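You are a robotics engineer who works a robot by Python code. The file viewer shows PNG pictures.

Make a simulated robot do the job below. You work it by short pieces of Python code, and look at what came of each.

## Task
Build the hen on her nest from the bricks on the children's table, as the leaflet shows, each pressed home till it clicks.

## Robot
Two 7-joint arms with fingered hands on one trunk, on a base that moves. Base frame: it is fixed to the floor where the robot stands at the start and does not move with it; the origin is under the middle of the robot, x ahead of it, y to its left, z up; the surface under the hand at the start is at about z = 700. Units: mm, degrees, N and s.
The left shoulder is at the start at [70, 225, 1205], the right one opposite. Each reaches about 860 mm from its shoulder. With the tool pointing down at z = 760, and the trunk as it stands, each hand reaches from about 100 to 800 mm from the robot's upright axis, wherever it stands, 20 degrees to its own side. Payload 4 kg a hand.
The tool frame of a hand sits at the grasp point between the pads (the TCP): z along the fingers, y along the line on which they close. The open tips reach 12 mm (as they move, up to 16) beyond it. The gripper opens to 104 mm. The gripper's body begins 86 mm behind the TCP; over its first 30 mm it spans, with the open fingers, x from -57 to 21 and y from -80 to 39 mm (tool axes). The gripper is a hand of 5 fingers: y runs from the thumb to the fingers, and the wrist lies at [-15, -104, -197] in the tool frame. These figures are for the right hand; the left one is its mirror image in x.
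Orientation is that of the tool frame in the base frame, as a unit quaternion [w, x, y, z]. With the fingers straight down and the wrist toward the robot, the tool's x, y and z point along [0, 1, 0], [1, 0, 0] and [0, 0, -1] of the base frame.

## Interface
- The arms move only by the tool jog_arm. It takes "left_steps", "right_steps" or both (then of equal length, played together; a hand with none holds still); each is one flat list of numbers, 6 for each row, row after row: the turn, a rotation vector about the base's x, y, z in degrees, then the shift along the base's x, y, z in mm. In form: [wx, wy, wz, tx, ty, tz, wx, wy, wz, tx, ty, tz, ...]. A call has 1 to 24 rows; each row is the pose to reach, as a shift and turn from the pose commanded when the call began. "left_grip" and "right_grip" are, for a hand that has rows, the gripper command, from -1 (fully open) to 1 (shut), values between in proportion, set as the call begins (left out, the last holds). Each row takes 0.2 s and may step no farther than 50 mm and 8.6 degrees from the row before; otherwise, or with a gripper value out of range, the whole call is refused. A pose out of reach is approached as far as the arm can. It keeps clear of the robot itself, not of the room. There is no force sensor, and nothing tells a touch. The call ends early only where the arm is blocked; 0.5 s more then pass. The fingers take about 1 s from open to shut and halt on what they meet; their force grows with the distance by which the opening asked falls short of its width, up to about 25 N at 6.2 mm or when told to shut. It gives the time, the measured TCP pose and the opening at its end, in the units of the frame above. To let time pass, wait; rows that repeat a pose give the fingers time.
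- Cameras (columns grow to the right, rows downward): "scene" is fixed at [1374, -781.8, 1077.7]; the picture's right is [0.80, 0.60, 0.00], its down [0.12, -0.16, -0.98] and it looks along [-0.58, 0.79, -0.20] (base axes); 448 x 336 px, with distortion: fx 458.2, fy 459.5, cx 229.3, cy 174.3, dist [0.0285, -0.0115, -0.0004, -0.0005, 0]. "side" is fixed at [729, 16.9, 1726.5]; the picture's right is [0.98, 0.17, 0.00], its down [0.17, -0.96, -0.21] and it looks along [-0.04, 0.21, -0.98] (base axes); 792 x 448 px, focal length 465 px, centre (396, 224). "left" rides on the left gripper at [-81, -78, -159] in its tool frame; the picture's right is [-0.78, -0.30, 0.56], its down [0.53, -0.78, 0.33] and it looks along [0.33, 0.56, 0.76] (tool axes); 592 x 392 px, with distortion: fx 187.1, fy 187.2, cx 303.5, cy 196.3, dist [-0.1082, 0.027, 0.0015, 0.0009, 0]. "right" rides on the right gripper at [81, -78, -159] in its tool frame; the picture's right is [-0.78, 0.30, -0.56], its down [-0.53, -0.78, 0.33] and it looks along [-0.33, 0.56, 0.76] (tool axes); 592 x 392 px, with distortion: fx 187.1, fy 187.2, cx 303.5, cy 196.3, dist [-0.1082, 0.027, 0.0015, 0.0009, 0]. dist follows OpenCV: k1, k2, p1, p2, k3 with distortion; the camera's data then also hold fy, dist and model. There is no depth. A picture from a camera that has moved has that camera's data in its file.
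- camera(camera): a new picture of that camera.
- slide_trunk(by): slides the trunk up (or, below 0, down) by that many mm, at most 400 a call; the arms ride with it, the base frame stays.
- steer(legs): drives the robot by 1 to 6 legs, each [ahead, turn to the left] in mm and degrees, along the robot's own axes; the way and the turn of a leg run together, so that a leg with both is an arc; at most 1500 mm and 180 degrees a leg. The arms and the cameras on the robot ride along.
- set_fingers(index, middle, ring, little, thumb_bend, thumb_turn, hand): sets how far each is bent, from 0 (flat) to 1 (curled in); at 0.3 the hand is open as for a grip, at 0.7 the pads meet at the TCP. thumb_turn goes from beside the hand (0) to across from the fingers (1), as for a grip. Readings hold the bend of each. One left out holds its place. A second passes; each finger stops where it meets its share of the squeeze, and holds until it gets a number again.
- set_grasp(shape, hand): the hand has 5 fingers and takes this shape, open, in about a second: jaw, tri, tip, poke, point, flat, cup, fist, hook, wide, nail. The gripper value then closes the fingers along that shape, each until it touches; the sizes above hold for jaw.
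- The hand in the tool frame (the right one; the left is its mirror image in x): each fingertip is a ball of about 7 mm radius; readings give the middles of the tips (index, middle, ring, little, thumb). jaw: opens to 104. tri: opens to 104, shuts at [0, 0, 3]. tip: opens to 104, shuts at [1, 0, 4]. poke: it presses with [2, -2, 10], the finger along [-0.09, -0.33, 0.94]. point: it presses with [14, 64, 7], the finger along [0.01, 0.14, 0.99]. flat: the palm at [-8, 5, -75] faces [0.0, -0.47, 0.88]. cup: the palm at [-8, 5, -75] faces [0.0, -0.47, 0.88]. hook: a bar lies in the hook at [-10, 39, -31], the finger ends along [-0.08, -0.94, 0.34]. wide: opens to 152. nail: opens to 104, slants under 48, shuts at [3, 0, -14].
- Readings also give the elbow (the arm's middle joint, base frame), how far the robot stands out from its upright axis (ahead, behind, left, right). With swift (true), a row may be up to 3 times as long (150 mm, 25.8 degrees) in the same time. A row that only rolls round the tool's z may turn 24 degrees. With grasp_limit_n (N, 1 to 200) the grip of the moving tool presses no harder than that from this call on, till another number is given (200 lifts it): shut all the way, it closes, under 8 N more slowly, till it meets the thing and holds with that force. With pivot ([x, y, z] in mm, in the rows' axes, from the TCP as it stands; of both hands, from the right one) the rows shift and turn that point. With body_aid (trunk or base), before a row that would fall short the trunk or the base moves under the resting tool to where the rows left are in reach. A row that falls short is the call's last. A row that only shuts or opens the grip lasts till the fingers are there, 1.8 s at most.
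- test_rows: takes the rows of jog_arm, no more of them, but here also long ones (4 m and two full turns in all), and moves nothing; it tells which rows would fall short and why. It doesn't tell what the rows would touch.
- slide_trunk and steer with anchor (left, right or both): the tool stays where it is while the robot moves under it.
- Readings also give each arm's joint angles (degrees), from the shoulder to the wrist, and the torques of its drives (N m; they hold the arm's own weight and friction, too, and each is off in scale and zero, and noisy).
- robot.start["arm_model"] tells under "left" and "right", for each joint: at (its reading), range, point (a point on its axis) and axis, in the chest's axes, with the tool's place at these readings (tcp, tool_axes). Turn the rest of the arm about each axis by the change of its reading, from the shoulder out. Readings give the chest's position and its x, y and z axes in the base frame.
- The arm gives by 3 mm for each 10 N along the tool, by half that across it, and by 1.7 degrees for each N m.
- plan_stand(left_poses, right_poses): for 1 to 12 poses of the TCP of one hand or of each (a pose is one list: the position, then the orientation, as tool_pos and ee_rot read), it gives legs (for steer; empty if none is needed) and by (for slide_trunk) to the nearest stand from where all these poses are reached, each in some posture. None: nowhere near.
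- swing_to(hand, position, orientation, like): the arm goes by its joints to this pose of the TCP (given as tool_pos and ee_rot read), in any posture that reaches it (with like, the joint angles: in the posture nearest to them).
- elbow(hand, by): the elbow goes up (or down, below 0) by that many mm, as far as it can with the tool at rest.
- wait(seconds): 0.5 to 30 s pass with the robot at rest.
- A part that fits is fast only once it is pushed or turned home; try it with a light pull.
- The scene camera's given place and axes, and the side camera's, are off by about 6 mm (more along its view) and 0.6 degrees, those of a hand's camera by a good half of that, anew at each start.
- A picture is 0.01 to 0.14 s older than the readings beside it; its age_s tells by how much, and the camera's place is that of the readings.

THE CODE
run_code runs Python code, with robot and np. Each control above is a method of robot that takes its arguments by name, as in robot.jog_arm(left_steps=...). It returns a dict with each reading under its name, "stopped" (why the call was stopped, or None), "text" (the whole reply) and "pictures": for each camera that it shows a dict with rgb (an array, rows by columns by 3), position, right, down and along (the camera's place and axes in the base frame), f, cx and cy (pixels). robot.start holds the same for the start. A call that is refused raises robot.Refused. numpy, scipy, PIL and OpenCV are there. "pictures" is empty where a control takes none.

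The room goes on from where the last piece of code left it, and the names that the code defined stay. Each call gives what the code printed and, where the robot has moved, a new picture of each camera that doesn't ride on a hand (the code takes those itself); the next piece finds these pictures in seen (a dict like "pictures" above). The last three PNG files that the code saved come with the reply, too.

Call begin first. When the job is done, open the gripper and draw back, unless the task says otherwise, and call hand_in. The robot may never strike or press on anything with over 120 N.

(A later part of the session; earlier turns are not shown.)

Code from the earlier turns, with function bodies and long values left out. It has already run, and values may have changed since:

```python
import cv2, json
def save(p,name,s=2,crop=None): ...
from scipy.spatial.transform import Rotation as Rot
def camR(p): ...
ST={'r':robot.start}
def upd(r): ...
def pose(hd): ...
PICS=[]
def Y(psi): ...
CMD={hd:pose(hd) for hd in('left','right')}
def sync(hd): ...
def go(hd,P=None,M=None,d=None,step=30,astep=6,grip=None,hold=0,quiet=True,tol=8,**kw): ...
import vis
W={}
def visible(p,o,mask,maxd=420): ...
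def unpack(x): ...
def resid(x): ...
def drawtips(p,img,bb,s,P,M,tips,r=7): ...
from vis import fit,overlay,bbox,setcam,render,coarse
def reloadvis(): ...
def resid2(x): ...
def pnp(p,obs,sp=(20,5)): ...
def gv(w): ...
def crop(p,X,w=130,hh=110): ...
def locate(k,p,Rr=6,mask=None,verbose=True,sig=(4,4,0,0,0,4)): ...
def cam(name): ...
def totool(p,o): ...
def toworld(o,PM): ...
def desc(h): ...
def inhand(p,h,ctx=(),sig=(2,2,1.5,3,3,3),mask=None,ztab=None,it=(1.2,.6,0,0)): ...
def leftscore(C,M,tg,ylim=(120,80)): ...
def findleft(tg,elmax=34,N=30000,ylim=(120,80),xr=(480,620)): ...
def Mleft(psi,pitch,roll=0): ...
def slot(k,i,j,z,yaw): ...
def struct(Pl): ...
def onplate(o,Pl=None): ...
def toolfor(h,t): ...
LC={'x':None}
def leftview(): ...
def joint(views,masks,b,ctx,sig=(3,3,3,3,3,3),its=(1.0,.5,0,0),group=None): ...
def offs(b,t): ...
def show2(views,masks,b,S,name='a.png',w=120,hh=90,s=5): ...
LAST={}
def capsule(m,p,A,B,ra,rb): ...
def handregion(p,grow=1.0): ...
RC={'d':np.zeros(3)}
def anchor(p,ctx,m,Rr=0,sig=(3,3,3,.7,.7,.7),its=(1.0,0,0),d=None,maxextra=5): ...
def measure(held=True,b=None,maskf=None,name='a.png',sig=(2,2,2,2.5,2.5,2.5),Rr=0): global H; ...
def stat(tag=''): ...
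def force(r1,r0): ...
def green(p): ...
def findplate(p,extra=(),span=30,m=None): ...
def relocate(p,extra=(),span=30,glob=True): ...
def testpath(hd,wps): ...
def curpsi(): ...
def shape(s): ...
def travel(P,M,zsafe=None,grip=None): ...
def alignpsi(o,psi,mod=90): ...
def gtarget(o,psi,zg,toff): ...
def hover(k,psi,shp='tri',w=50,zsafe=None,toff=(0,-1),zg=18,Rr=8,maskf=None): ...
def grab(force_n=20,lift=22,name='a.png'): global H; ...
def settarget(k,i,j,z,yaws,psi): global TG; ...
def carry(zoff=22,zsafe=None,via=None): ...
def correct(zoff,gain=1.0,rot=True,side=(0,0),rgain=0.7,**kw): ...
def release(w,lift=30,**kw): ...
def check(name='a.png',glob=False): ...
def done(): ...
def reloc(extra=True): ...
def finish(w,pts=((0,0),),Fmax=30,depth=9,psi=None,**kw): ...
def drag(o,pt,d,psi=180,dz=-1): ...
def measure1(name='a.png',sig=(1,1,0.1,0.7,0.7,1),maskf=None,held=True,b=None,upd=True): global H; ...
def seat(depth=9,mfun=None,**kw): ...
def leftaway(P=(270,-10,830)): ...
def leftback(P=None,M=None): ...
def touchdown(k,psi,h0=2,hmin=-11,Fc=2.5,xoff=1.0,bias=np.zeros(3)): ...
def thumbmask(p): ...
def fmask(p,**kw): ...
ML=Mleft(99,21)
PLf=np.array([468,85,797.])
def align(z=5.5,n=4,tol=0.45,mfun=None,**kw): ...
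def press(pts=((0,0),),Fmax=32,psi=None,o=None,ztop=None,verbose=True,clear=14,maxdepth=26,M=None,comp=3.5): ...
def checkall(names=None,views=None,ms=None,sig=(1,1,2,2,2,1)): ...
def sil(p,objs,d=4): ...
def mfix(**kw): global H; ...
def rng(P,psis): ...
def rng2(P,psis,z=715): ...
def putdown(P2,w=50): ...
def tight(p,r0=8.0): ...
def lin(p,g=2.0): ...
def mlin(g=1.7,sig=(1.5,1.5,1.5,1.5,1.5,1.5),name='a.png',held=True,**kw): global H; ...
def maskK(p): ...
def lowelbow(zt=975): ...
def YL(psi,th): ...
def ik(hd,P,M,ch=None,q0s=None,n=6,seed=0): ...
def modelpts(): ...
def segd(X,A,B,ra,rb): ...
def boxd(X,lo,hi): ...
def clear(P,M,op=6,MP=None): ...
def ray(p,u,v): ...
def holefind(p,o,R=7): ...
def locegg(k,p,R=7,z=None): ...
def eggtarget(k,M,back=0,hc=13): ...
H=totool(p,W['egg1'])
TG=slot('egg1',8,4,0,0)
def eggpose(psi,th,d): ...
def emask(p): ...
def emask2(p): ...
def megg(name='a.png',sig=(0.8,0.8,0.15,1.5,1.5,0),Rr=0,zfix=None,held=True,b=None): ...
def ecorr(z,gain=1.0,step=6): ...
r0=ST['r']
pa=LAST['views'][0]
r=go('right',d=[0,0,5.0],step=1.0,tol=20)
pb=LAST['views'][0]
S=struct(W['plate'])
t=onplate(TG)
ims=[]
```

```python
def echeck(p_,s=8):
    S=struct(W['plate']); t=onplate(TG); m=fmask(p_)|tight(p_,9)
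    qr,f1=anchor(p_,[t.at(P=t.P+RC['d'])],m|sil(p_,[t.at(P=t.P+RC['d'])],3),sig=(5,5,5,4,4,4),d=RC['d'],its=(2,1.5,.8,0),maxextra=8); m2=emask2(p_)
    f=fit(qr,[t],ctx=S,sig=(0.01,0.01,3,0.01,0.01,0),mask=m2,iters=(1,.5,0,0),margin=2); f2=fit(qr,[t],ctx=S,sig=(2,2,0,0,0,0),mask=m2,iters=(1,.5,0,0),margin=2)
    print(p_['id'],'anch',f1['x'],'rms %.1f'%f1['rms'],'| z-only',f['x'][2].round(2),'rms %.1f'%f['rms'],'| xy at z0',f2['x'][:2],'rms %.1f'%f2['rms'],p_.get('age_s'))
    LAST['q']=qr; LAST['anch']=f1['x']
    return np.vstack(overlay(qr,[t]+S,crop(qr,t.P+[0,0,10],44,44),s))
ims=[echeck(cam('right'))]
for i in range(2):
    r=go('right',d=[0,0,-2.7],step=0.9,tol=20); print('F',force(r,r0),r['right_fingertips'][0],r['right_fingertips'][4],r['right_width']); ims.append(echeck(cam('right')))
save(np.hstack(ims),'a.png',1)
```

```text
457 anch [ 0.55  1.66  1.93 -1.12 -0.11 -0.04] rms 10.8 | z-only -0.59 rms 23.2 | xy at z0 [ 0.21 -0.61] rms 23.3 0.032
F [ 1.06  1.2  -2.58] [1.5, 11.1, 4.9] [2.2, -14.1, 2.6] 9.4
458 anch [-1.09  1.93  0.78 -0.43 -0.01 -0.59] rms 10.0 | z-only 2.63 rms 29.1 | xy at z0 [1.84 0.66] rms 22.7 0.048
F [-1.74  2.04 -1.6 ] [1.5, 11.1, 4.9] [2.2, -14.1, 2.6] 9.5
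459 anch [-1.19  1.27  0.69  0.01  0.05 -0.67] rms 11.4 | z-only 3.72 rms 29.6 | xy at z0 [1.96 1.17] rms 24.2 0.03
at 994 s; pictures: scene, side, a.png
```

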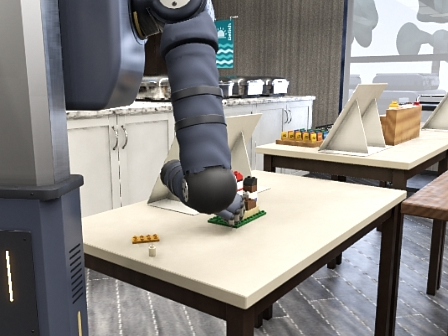

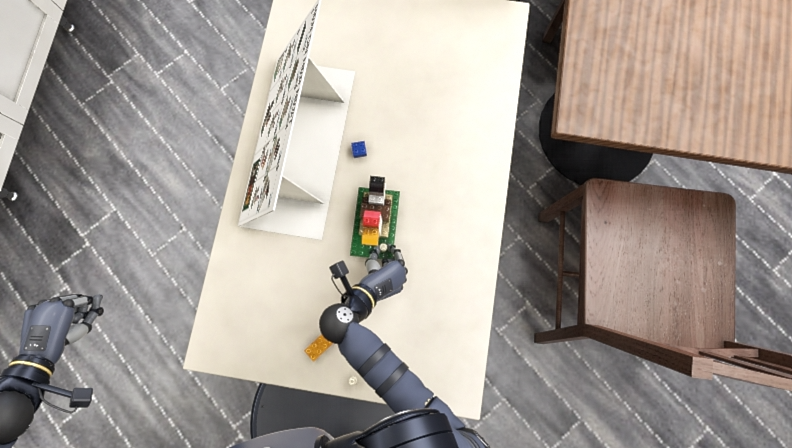

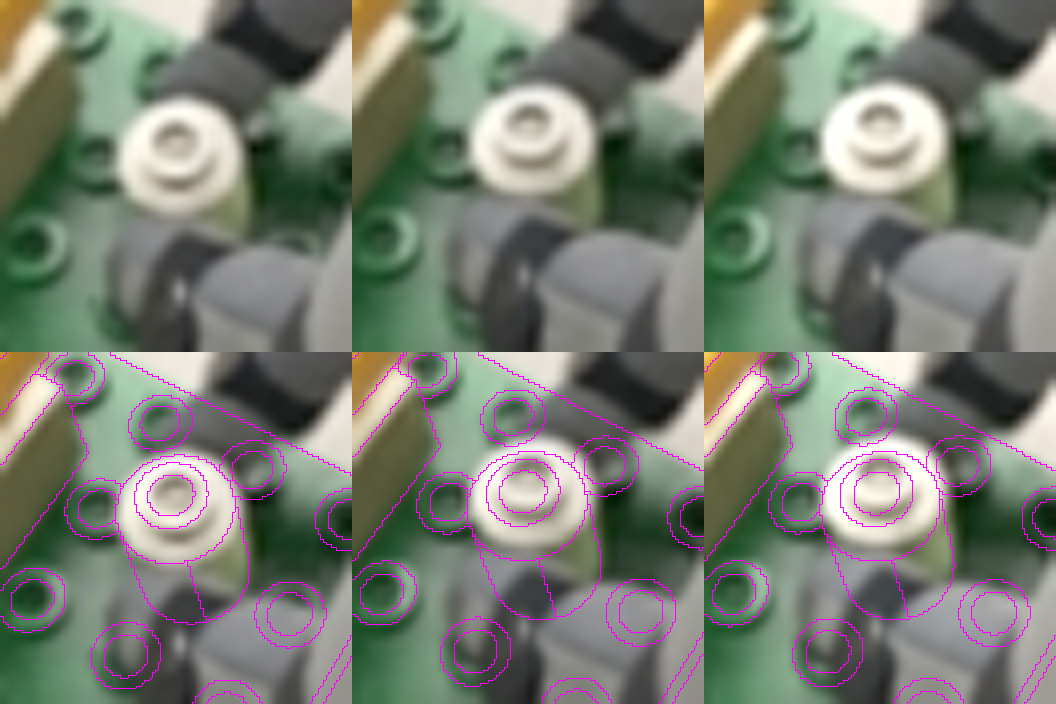

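```python
r=go('right',grip=gv(24),hold=1); print(r['right_width']); ims=[echeck(cam('right'))]
Mh=CMD['right'][1]; go('right',d=-Mh@[0,0,14]+[0,-6,0],step=4); ims.append(echeck(cam('right')))
go('right',d=[6,-25,8],step=8); ims.append(echeck(cam('right'))); save(np.hstack(ims),'a.png',1)
sc=cam('scene'); save(sc,'b.png',8,crop=(200,165,280,235))
```

```text
27.4
460 anch [-1.88  0.9   0.07  0.05  0.09 -0.54] rms 10.5 | z-only 3.94 rms 27.7 | xy at z0 [2.27 1.16] rms 15.4 0.029
461 anch [-1.38  0.82  0.78  0.06  0.04 -0.6 ] rms 9.3 | z-only 3.69 rms 28.6 | xy at z0 [2.38 1.04] rms 12.5 0.028
462 anch [-1.52  1.93  0.32  0.07  0.02 -0.62] rms 10.3 | z-only 2.88 rms 27.0 | xy at z0 [2.4  1.29] rms 14.0 0.043
at 998 s; pictures: scene, side, a.png, b.png
```

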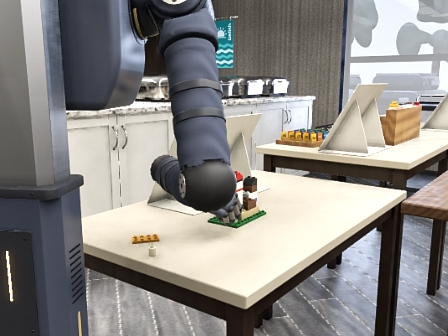

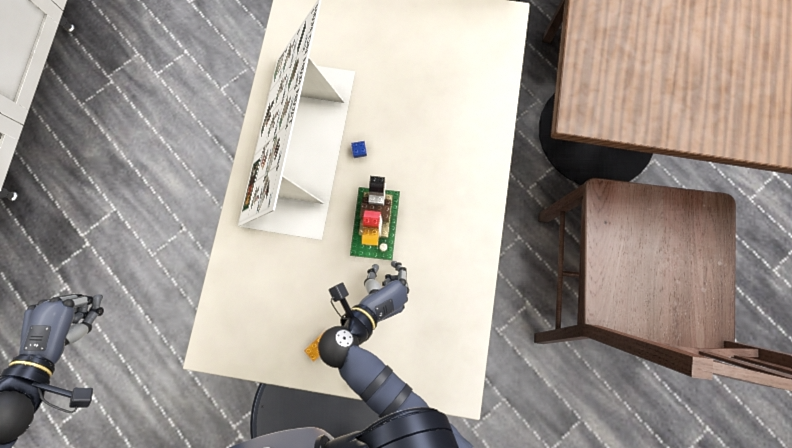

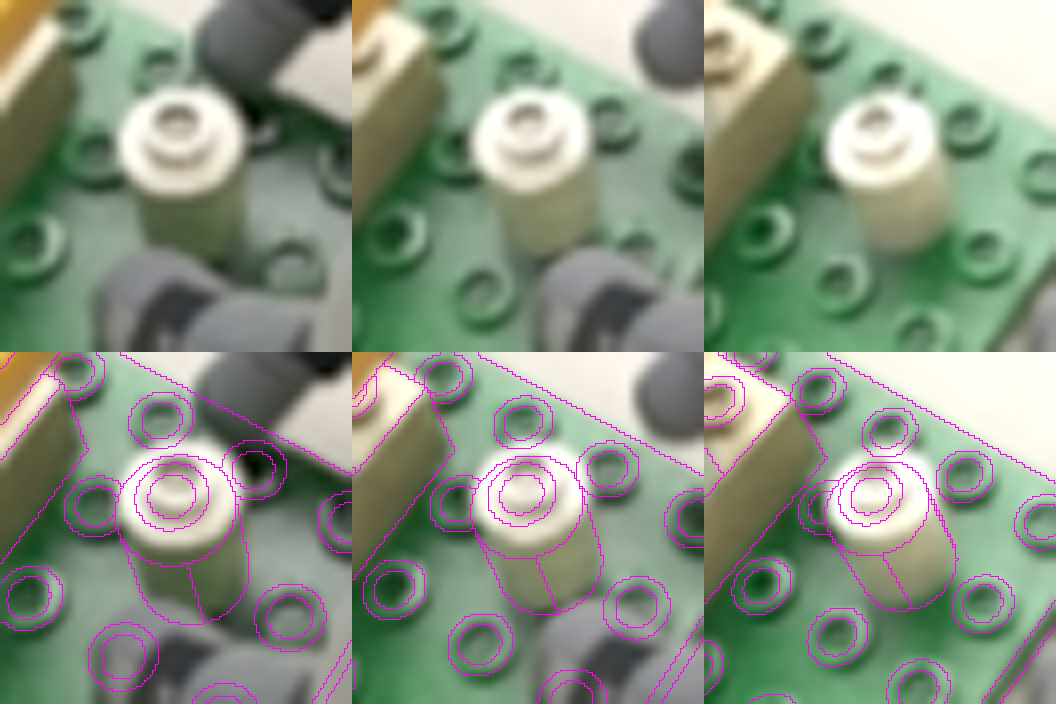

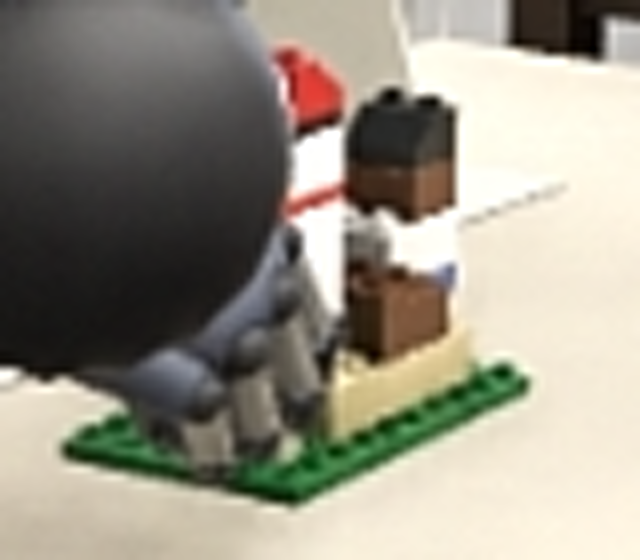

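```python
for P,ps,th in (((735,100,760),25,42),((800,150,775),40,25),((790,170,775),80,0),((770,170,760),120,0)):
    r=go('right',P,YL(ps,th),step=25,astep=6); print(r['right_joint angles'],r['right_elbow'])
go('left',[300,0,850],ML); leftback(PLf+[30,10,-45])
def twoview(TGs,names=None,sig=(3,3,3,8,8,0.01),b0=None):
    pr=cam('right'); pl=cam('left'); S=struct(W['plate']); t=onplate(TG); vs=[];ms=[]
    for p_ in (pr,pl):
        m=fmask(p_); q,f=anchor(p_,[t],m|sil(p_,[t],4),Rr=8,its=(2,1.5,1,.5,0),maxextra=6); vs.append(q); ms.append(m); print(p_['name'],f['x'],'rms %.0f'%f['rms'],'cam',np.round(q['position']))
    b,fs,sd=joint(vs,ms,b0 or t.at(P=t.P+[1,.5,1.5]),S,sig,its=(1,.5,0,0)); b,fs,sd=joint(vs,ms,b,S,np.array(sig)*.5,its=(0,0))
    print('egg base',b.P-t.P,'tilt',np.degrees(b.R[:2,2]),'top',b.w([0,0,b.H])-t.w([0,0,b.H]),'sd',sd,[round(f['rms']) for f in fs])
    LAST.update(views=vs,ms=ms,b=b)
    save(np.hstack([np.vstack(overlay(q,[b]+S,crop(q,t.P+[0,0,10],50,44),11)) for q in vs]),'a.png',1); return b
b=twoview(TG)
```

```text
[-39.2, 23.4, -20.4, 127.2, -50.1, -80.1, 148.0] [964.9, -227.2, 957.7]
[-43.5, 45.5, -3.4, 132.4, -15.4, -76.7, 129.3] [1043.1, -145.9, 1023.9]
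[-32.6, 69.0, -12.8, 129.7, 4.4, -71.0, 97.9] [1060.8, -26.5, 1094.0]
[-40.0, 83.5, -13.9, 123.1, -1.4, -34.7, 84.7] [1058.8, 17.8, 1157.7]
right [-1.84  1.2   0.89 -0.24  0.02 -0.44] rms 9 cam [738.  59. 920.]
left [-0.36 -4.58  0.47 -0.03 -0.11 -1.05] rms 15 cam [602. -27. 870.]
egg base [-0.07  0.31  1.99] tilt [ 5.87 -0.99] top [ 1.89 -0.03  1.88] sd [0.14 0.18 0.11 0.6  0.48 0.  ] [9, 19]
at 1009 s; pictures: scene, side, a.png
```

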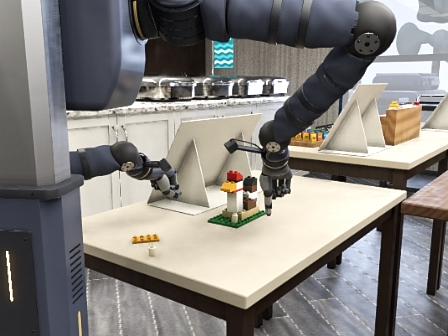

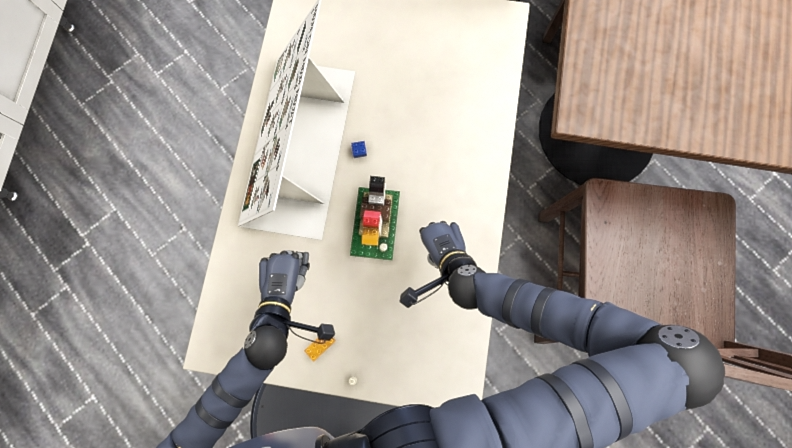

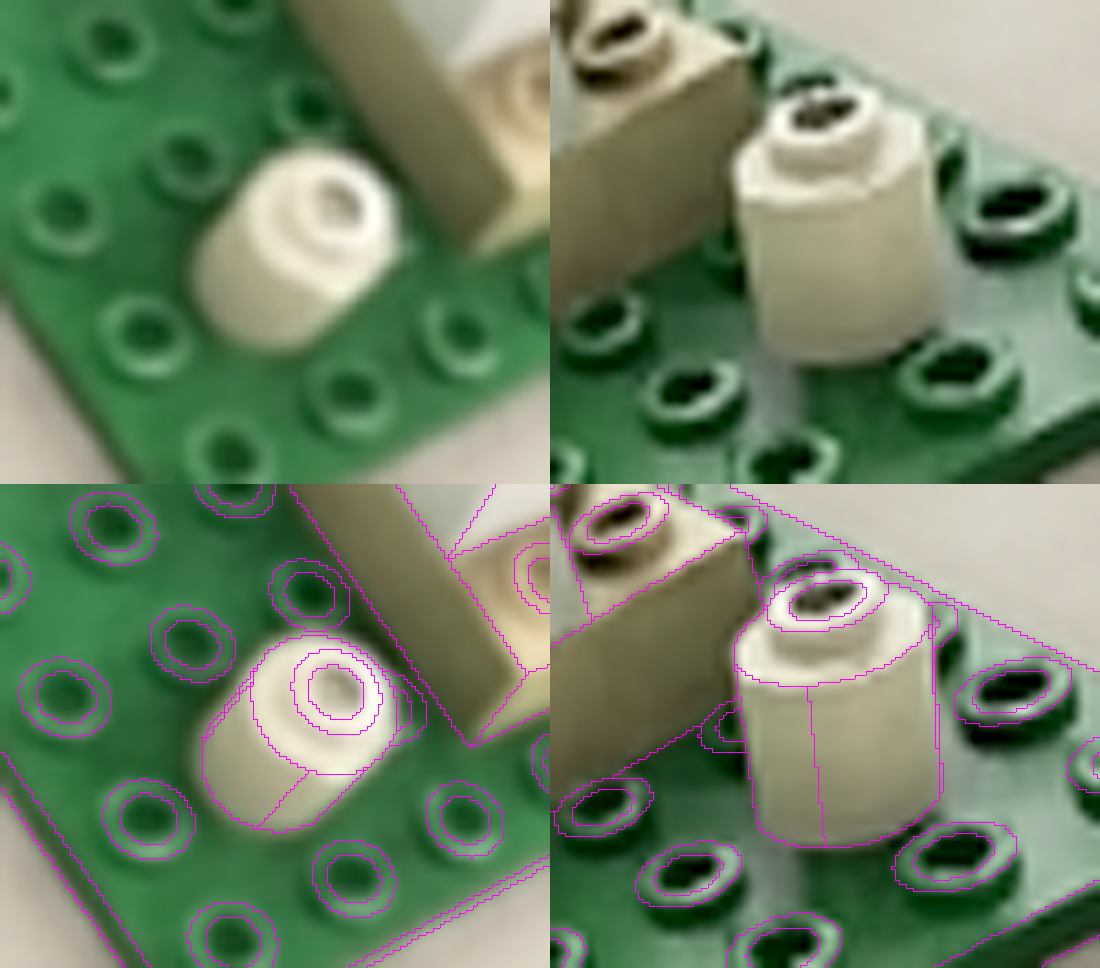

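```python
go('right',[790,170,775])
for i in range(2):
    upd(robot.elbow(hand='right',by=-115)); sync('right'); print(ST['r']['right_joint angles'],ST['r']['right_elbow'],CMD['right'][0])
img=relocate(cam('right'),[TG],glob=False); MP=modelpts(); t=onplate(TG); shape('poke'); upd(robot.wait(seconds=0.8)); print(ST['r']['right_fingertips'])
def pclear(P,M):
    X=(MP-P)@M
    return dict(box=round(boxd(X,[-58,-55,-129],[23,41,-25])),fing=round(segd(X,(2,-1,3),(5,20,-45),8,11)),wrist=round(segd(X,(-15,-40,-130),(-15,-104,-197),45,45)),cam=round(segd(X,(81,-78,-159),(10,-100,-190),30,20)))
for ps in (60,80,95):
    for th in (20,25,30):
        M=YL(ps,th); P=t.w([0,0,22.6+6.3])-M@[2.2,0.5,3]; print(ps,th,pclear(P,M),pclear(P+[0,0,12],M))
```

```text
[40.5, 94.0, -96.9, 125.6, -5.8, -31.9, 94.4] [1056.9, 27.1, 1198.2] [791.4 169.  773.5]
[85.9, 97.5, -138.2, 126.3, 2.2, -31.6, 82.4] [1069.5, 2.0, 1179.7] [791.8 169.4 773.9]
plate plate P=[640.84 216.05 698.57] yaw=-85.92 tilt=[0. 0.] moved [-0.64  1.27 -0.34] coarse err [-0.64  1.27 -0.34  0.    0.   -0.49] rms 9.9
[[4.7, -12.8, -3.6], [-9.3, -3.6, -47.0], [-25.3, -7.3, -54.6], [-37.4, -8.7, -60.6], [15.6, 8.9, -38.9]]
60 20 {'box': 0, 'fing': 18, 'wrist': 47, 'cam': 81} {'box': 0, 'fing': 13, 'wrist': 55, 'cam': 90}
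60 25 {'box': 4, 'fing': 18, 'wrist': 51, 'cam': 87} {'box': 0, 'fing': 15, 'wrist': 58, 'cam': 95}
60 30 {'box': 8, 'fing': 18, 'wrist': 55, 'cam': 93} {'box': 2, 'fing': 18, 'wrist': 61, 'cam': 101}
80 20 {'box': 3, 'fing': 14, 'wrist': 50, 'cam': 93} {'box': 0, 'fing': 11, 'wrist': 56, 'cam': 100}
80 25 {'box': 7, 'fing': 16, 'wrist': 54, 'cam': 96} {'box': 2, 'fing': 13, 'wrist': 60, 'cam': 104}
80 30 {'box': 10, 'fing': 17, 'wrist': 58, 'cam': 99} {'box': 5, 'fing': 16, 'wrist': 64, 'cam': 106}
95 20 {'box': 0, 'fing': 10, 'wrist': 50, 'cam': 98} {'box': 0, 'fing': 8, 'wrist': 54, 'cam': 106}
95 25 {'box': 0, 'fing': 13, 'wrist': 55, 'cam': 99} {'box': 1, 'fing': 11, 'wrist': 60, 'cam': 106}
95 30 {'box': 3, 'fing': 14, 'wrist': 61, 'cam': 100} {'box': 3, 'fing': 13, 'wrist': 65, 'cam': 107}
at 1017 s; pictures: scene, side
```

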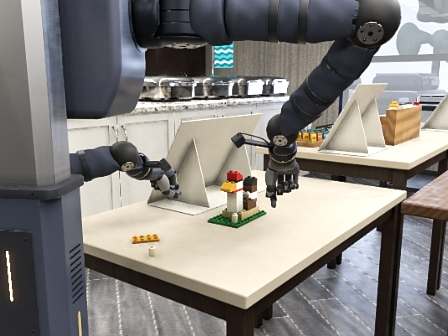

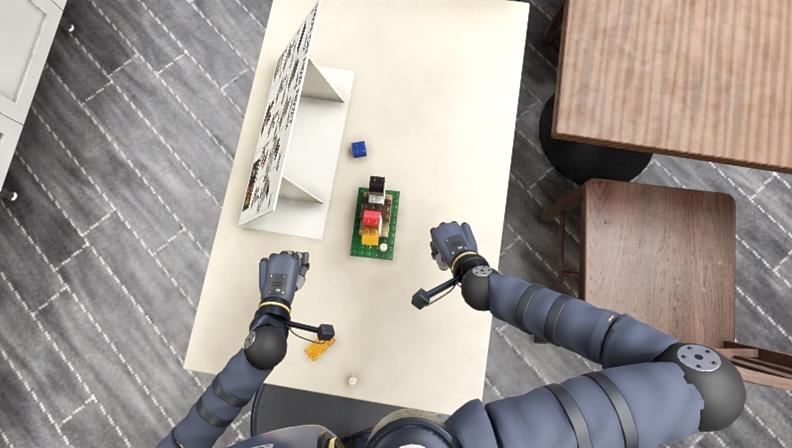

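```python
print(PICS[306]['st']['right_fingertips'])
def R2q(M): x,y,z,w=Rot.from_matrix(M).as_quat(); return [float(w),float(x),float(y),float(z)]
print(testpath('right',[(np.array([830,230,850.]),Y(120)),(np.array([840,260,935.]),Y(120))]))
go('right',[830,230,850],Y(120)); r=go('right',[840,260,935],Y(120)); print(r['right_joint angles'],r['right_elbow'])
r=robot.swing_to(hand='right',position=[840.,270.,935.],orientation=R2q(Y(120)),like=[-20,30,35,120,45,-85,-5]); upd(r); sync('right'); print(r['stopped'],r['right_joint angles'],r['right_elbow'],CMD['right'][0])
```

```text
[[3.0, 0.3, 3.1], [-8.9, -4.1, -46.9], [-24.7, -6.8, -55.2], [-36.5, -8.9, -61.9], [5.9, -3.1, -40.1]]
['every row is in reach']
[68.4, 110.7, -86.5, 122.3, 74.6, -36.0, 20.2] [1084.8, -56.2, 1230.1]
None [-13.1, 41.2, 43.2, 119.9, 56.6, -90.2, -6.6] [983.6, -52.6, 954.6] [840.4 270.3 935.1]
at 1024 s; pictures: scene, side
```

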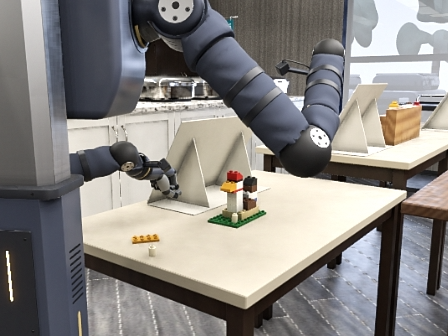

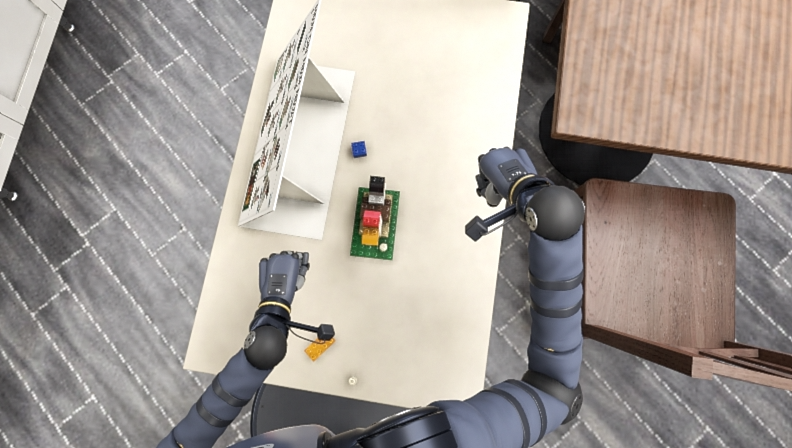

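```python
shape('tri'); go('right',grip=gv(55),grasp_limit_n=20,hold=1); shape('poke'); upd(robot.wait(seconds=1.0)); print(ST['r']['right_fingertips'])
for P,ps,th,zt in (((825,240,830),110,0,935),((790,190,785),90,15,925),((735,160,765),80,27,915)):
    r=go('right',P,YL(ps,th),step=25,astep=6); lowelbow(zt)
MPK=YL(80,27); TIP=np.array([2.2,0.5,3.0])
def poketarget(h,off=(0,0)): return onplate(TG).w([0,0,22.6])+RC['d']+[off[0],off[1],6.3+h]-MPK@TIP
r=go('right',poketarget(12,(14,-6)),MPK,step=12); print(r['right_joint angles'],r['right_elbow'],r['right_fingertips'][0])
def tipview():
    pr=cam('right'); pl=leftview(); S=struct(W['plate']); t=onplate(TG); out=[]; vs=[]
    for p_ in (pr,pl):
        m=fmask(p_)|tight(p_,10); kn=p_.get('known')
        q,f=anchor(p_,[t],m|sil(p_,[t],4),Rr=0 if (kn or p_ is pr) else 8,d=RC['d'] if p_ is pr else None,its=(0,) if kn else (2,1.5,.8,0),maxextra=4); vs.append(q)
        if p_ is pr: RC['d']=f['x'][:3].copy()
        else: LC['x']=(q['position'],camR(q)); LC['key']=CMD['left'][0].copy()
        print(p_['name'],f['x'],'rms %.0f'%f['rms'])
    P,M=vs[0]['tool']; tp=P+M@TIP; print('tip rel seat',tp-t.w([0,0,22.6+6.3]))
    for q in vs:
        bb=crop(q,t.P+[0,0,22],56,60); a,o=overlay(q,[t]+S,bb,9); mm=np.zeros((392,592),np.uint8)
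        d=tp-q['position']; e1=np.cross(d,[0,0,1.]); e1/=np.linalg.norm(e1); e2=np.cross(d,e1); e2/=np.linalg.norm(e2); an=np.linspace(0,2*np.pi,40)
        uv=(vis.proj(q,tp+7*(np.outer(np.cos(an),e1)+np.outer(np.sin(an),e2)))-bb[:2]+0.5)*9; cv2.polylines(o,[np.round(uv).astype(np.int32)],True,(0,255,255),1); out.append(np.vstack([a,o]))
    save(np.hstack(out),'a.png',1); LAST['views']=vs; return tp-t.w([0,0,22.6+6.3])
LC['x']=None; d=tipview()
```

```text
[[4.1, 0.6, 3.8], [-8.2, -3.7, -46.5], [-25.5, -7.4, -55.5], [-36.9, -8.4, -61.9], [6.3, -2.4, -40.9]]
[-20.9, 26.3, 35.8, 122.6, 38.3, -77.2, -2.6] [947.0, -133.2, 916.5]
[-27.2, 11.0, 34.0, 126.9, 30.2, -68.4, 15.0] [896.4, -211.0, 897.0]
[-34.0, 4.9, 24.9, 128.6, 23.4, -54.0, 31.8] [886.9, -262.8, 907.0]
[-32.6, 6.5, 13.7, 126.9, 10.6, -51.4, 43.0] [885.7, -252.5, 902.3] [4.1, 0.6, 3.8]
right [-0.51 -0.48  0.6  -0.07  0.2  -0.01] rms 10
left [-1.79 -5.58 -0.1  -0.13 -0.11 -0.59] rms 14
tip rel seat [14.51 -4.89 11.5 ]
at 1035 s; pictures: scene, side, a.png
```

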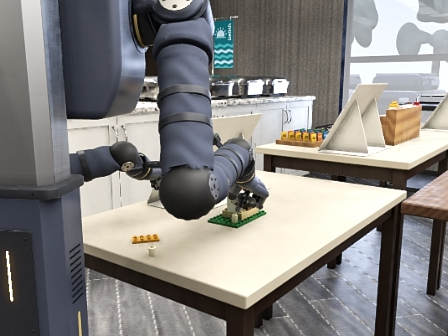

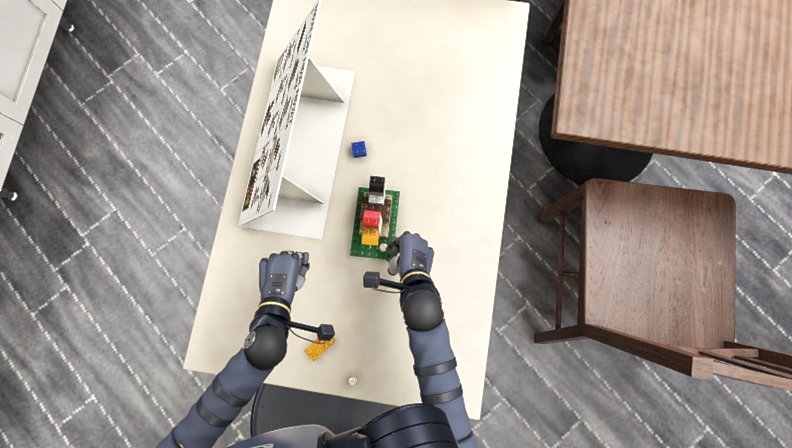

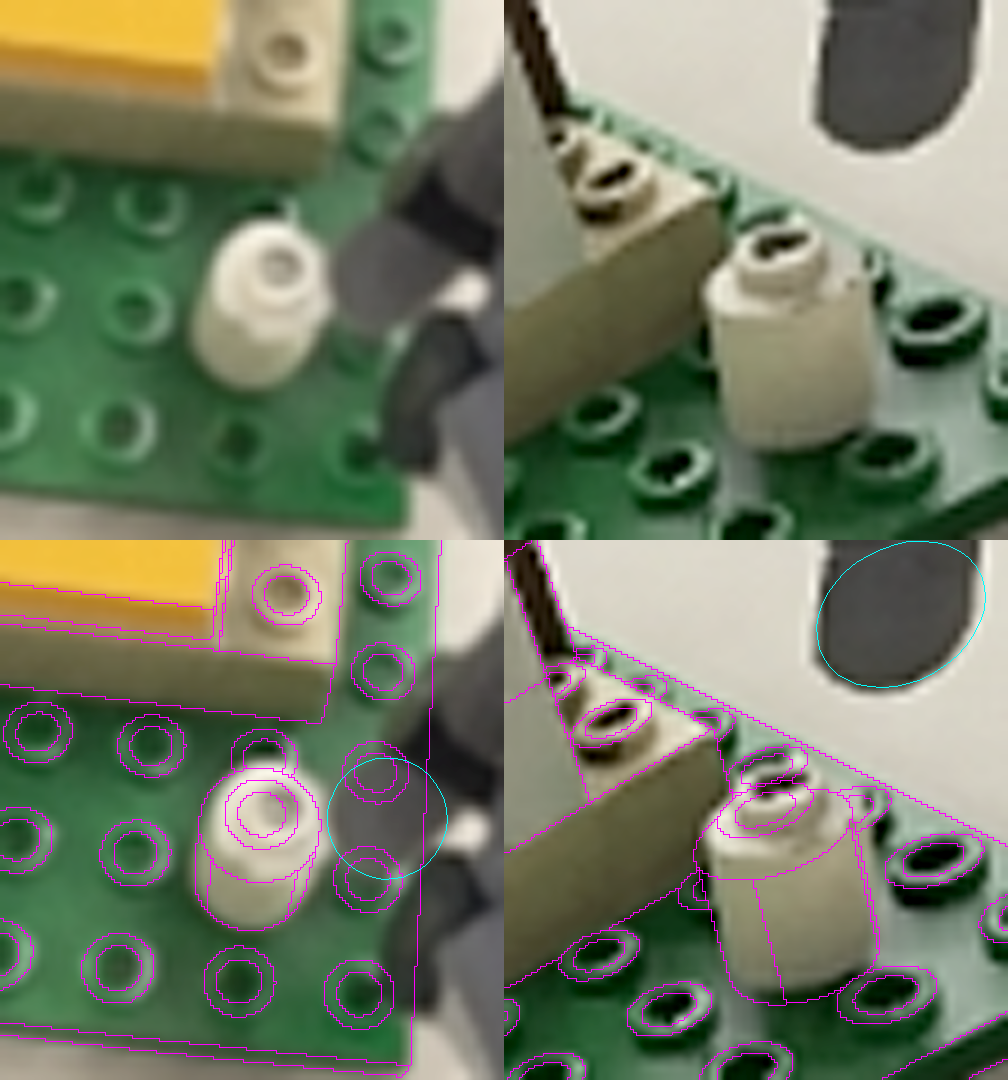

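```python
TIP=np.array([3.0,0.5,3.3]); AIM=np.array([1.0,0,6.5])
go('right',d=[-d[0]+AIM[0]+0.7,-d[1]+AIM[1],-2],step=5); go('right',d=[0,0,-2.5],step=2); d=tipview()
if np.abs(d-AIM)[:2].max()>0.6: go('right',d=(AIM-d)*[0.7,0.7,1],step=2); d=tipview()
```

```text
right [-0.91 -0.93 -0.02 -0.13  0.21 -0.09] rms 9
left [ 0.14 -0.06 -0.46  0.02  0.02  0.03] rms 15
tip rel seat [ 0.72 -0.36  6.8 ]
at 1036 s; pictures: scene, side, a.png
```

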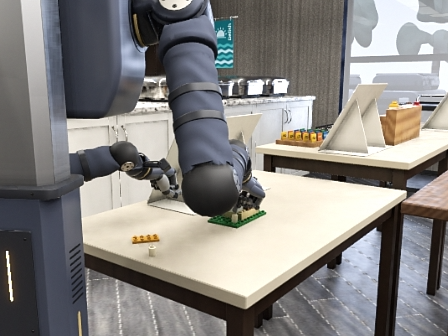

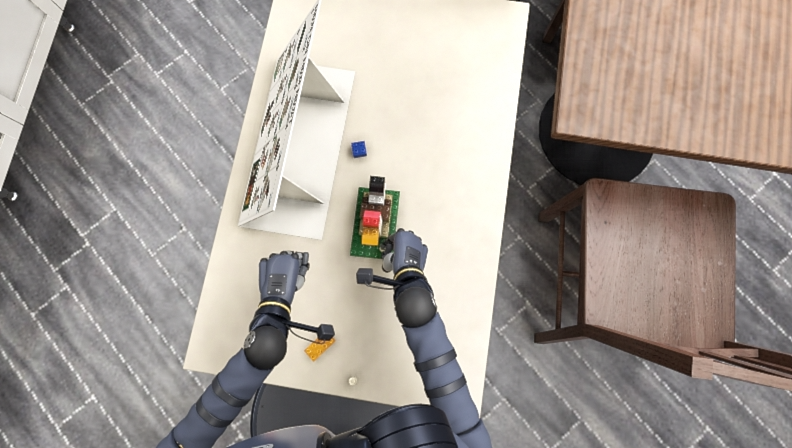

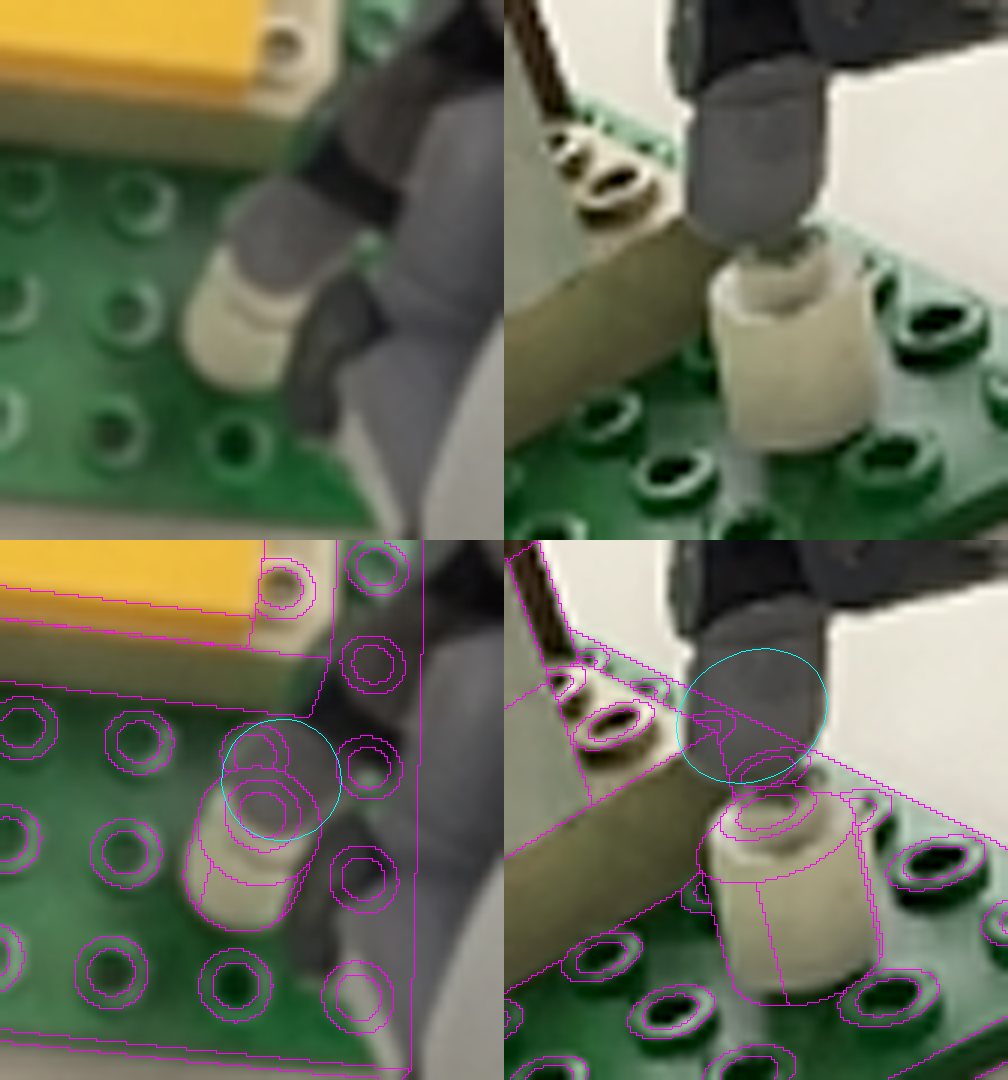

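```python
def lcrop(p_,s=7):
    t=onplate(TG); a,o=overlay(p_,[t],crop(p_,t.P+[0,0,18],40,52),s); return np.vstack([a,o])
r0=ST['r']; ims=[]; go('right',d=[0,0.3,-3],step=1.5); tot=3
for i in range(5):
    r=go('right',d=[0,0,-2.2],step=1.1,tol=25); tot+=2.2; F=force(r,r0); print('down %.1f'%tot,'F',F,'err',pose('right')[0]-CMD['right'][0],r['right_fingertips'][0]); ims.append(lcrop(leftview()))
    if F[2]>10: break
save(np.hstack(ims),'a.png',1)
```

```text
down 5.2 F [ 1.25 -1.84  4.55] err [0.07 0.79 2.55] [3.1, -1.7, 1.8]
down 7.4 F [-0.49 -0.55  7.17] err [-1.13 -1.31  5.85] [2.2, 0.5, 3.4]
down 9.6 F [-1.66 -1.61 10.8 ] err [-0.33  0.19  5.45] [3.0, -1.3, 3.0]
at 1040 s; pictures: scene, side, a.png
```

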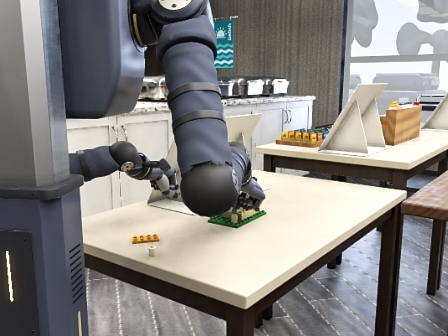

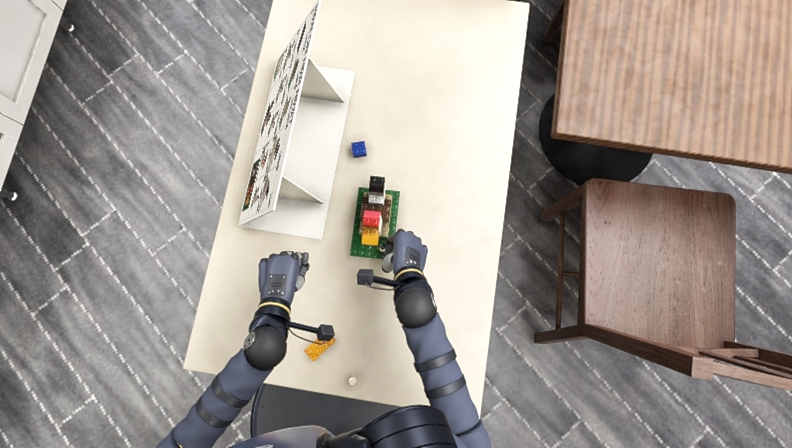

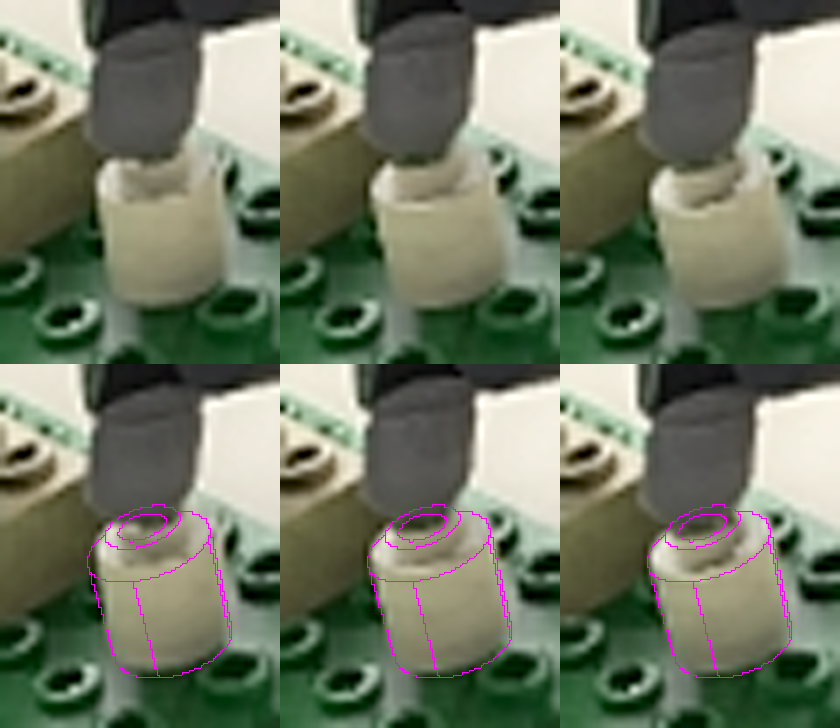

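```python
for i in range(3):
    r=go('right',d=[0,0,-2.0],step=1.0,tol=25); tot+=2; F=force(r,r0); print('down %.1f'%tot,'F',F,'err',pose('right')[0]-CMD['right'][0],r['right_fingertips'][0]); ims.append(lcrop(leftview()))
    if F[2]>16: break
save(np.hstack(ims[2:]),'a.png',1)
```

```text
down 11.6 F [-1.67  0.04 13.18] err [-1.93  0.39  7.35] [2.9, -1.2, 2.8]
down 13.6 F [ 1.88 -2.07 18.65] err [-1.03  1.59 11.25] [1.9, -2.2, 2.5]
at 1042 s; pictures: scene, side, a.png
```

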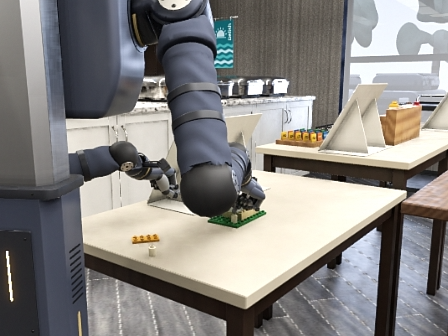

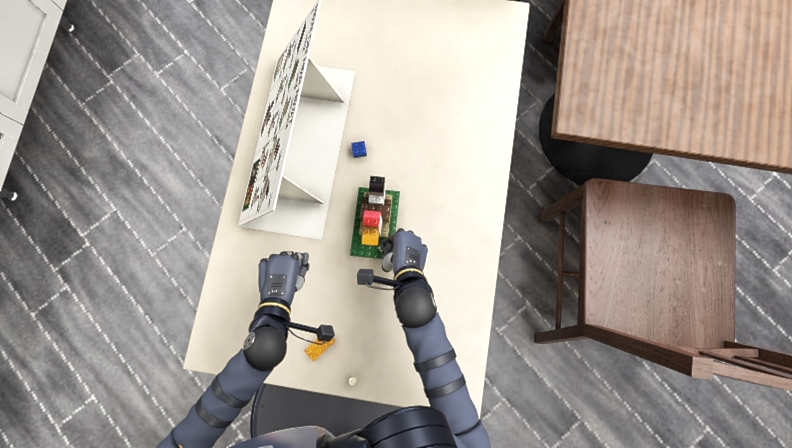

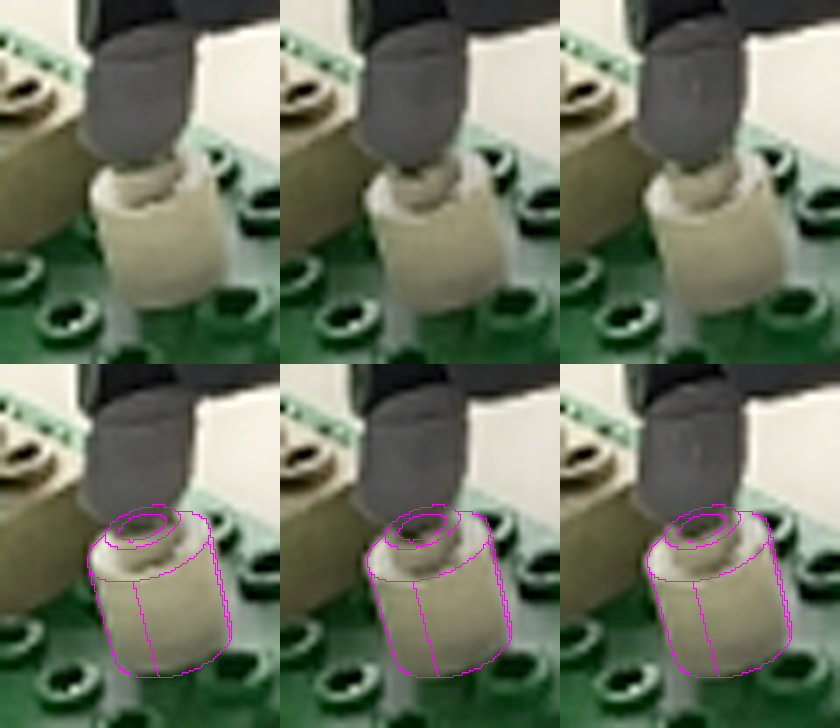

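```python
go('right',d=[0.8,0,-0+8],step=1.3,tol=25); go('right',d=[0,0,7],step=1.0,tol=25); go('right',d=[14,-4,5],step=4)
go('right',d=[14,0,0],step=6); b=twoview(TG,b0=onplate(TG).at(P=onplate(TG).P+[0,0,0.8]))
```

```text
right [-0.7  -0.09  1.08  0.03  0.21  0.08] rms 10 cam [685.  81. 931.]
left [-1.29 -5.04 -1.43 -0.09 -0.02 -0.55] rms 18 cam [599. -26. 869.]
egg base [-0.19  0.08  0.49] tilt [ 0.54 -1.47] top [-0.01 -0.41  0.49] sd [0.17 0.22 0.15 0.73 0.54 0.  ] [9, 24]
at 1048 s; pictures: scene, side, a.png
```

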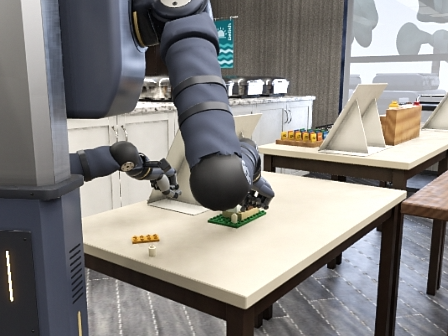

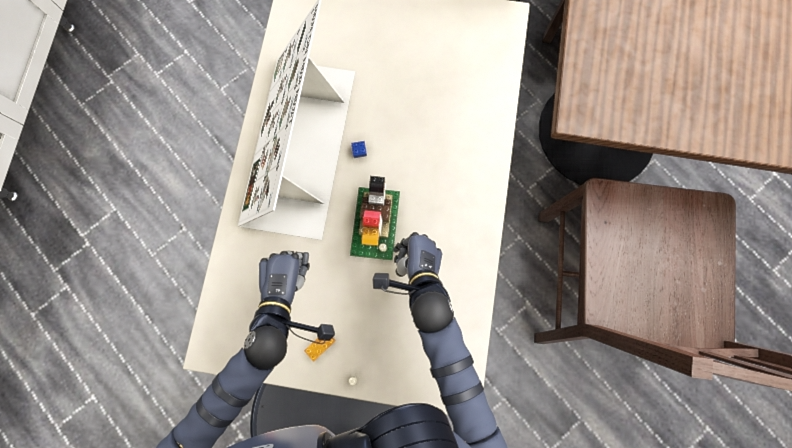

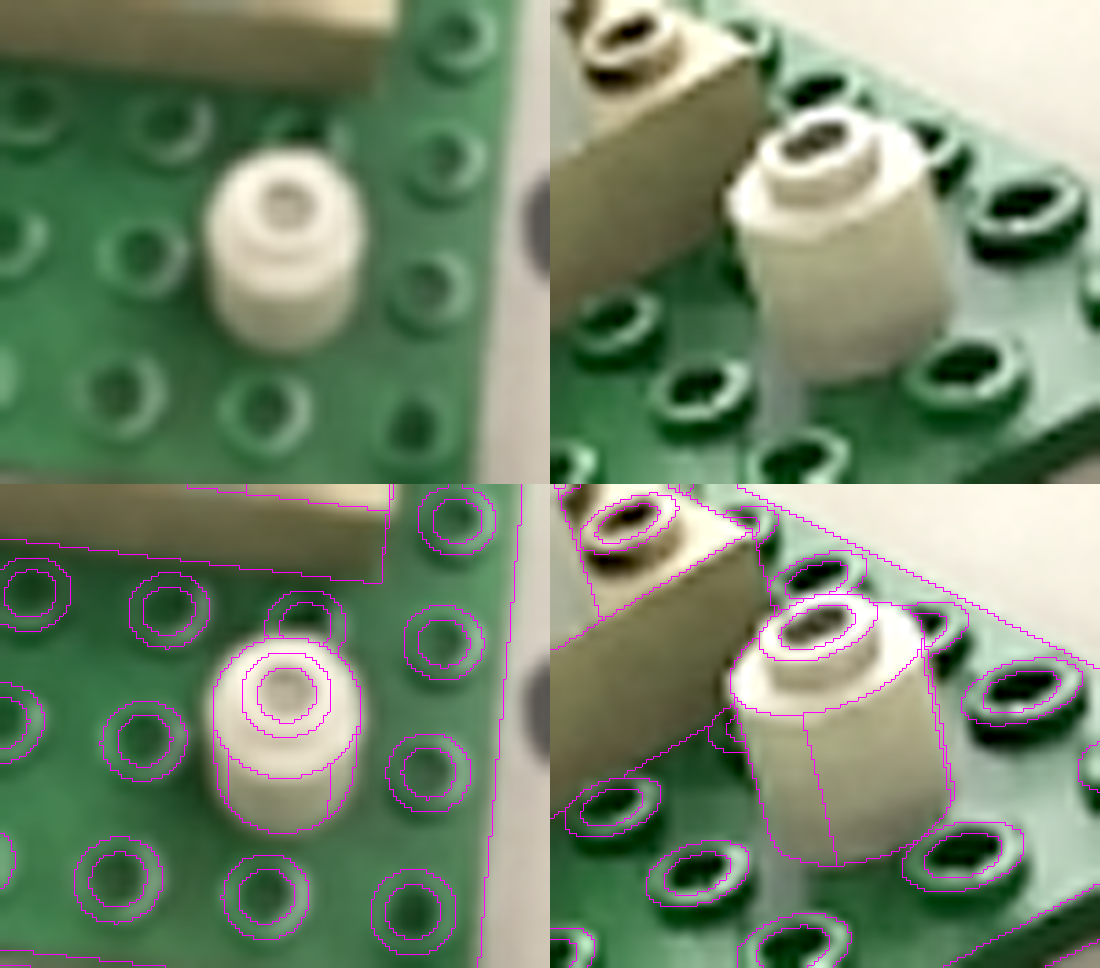

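```python
done(); leftaway((170,-60,860))
r=go('right',[750,150,770],YL(85,20),step=20); lowelbow(915)
E2=W['egg2'].P.copy(); print(E2)
for ps in (130,150,170,190):
    o=ik('right',E2+[0,0,15],YL(ps,42),q0s=[np.array([-45,20,10,120,60,-50,-20.]),np.array([-20,40,0,110,80,-70,-60.])])
    print(ps,' || '.join('err %.0f mg %.0f q %s el %s'%(a,b_,np.round(q).astype(int),np.round(e_).astype(int)) for a,b_,q,e_ in o))
    print('   ',testpath('right',[(np.array([770,100,780.]),YL(120,20)),(np.array([720,0,770.]),YL((120+ps)/2,30)),(E2+[0,0,50],YL(ps,42)),(E2+[0,0,14],YL(ps,42))]))
```

```text
['tanA', 'tanB', 'tanC', 'w22a', 'w24', 'b13a', 'b13b', 'bplate', 'w23', 'w22b', 'b22', 'w22c', 'kslope', 'rplate', 'w22d', 'oslope', 'kplate', 'rslope', 'egg1']
[-35.6, 8.1, 25.1, 131.2, 22.5, -58.6, 28.6] [901.6, -257.0, 915.8]
[ 644.2  -123.76  699.7 ]
130 err 0 mg 6 q [-60   9   6 122  76 -44 -37] el [ 950 -345 1011] || err 0 mg 22 q [-31  64 -55 122 101  18 -29] el [1054  -54 1048]
    ['every row is in reach']
150 err 0 mg 16 q [-50   9   9 121  71 -67 -40] el [ 933 -312  965] || err 0 mg 23 q [-31  62 -42 121  89  -9 -24] el [1052  -56 1042]
    ['every row is in reach']
170 err 0 mg 26 q [-35  43 -18 118  82 -53 -33] el [1021 -135  979] || err 0 mg 26 q [-31  50 -26 118  86 -45 -32] el [1031  -97  994]
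    ['every row is in reach']
190 err 0 mg 30 q [-24  35 -18 114  77 -78 -39] el [ 974 -128  932] || err 0 mg 30 q [-25  34 -17 114  76 -79 -40] el [ 972 -132  931]
    ['every row is in reach']
at 1053 s; pictures: scene, side
```

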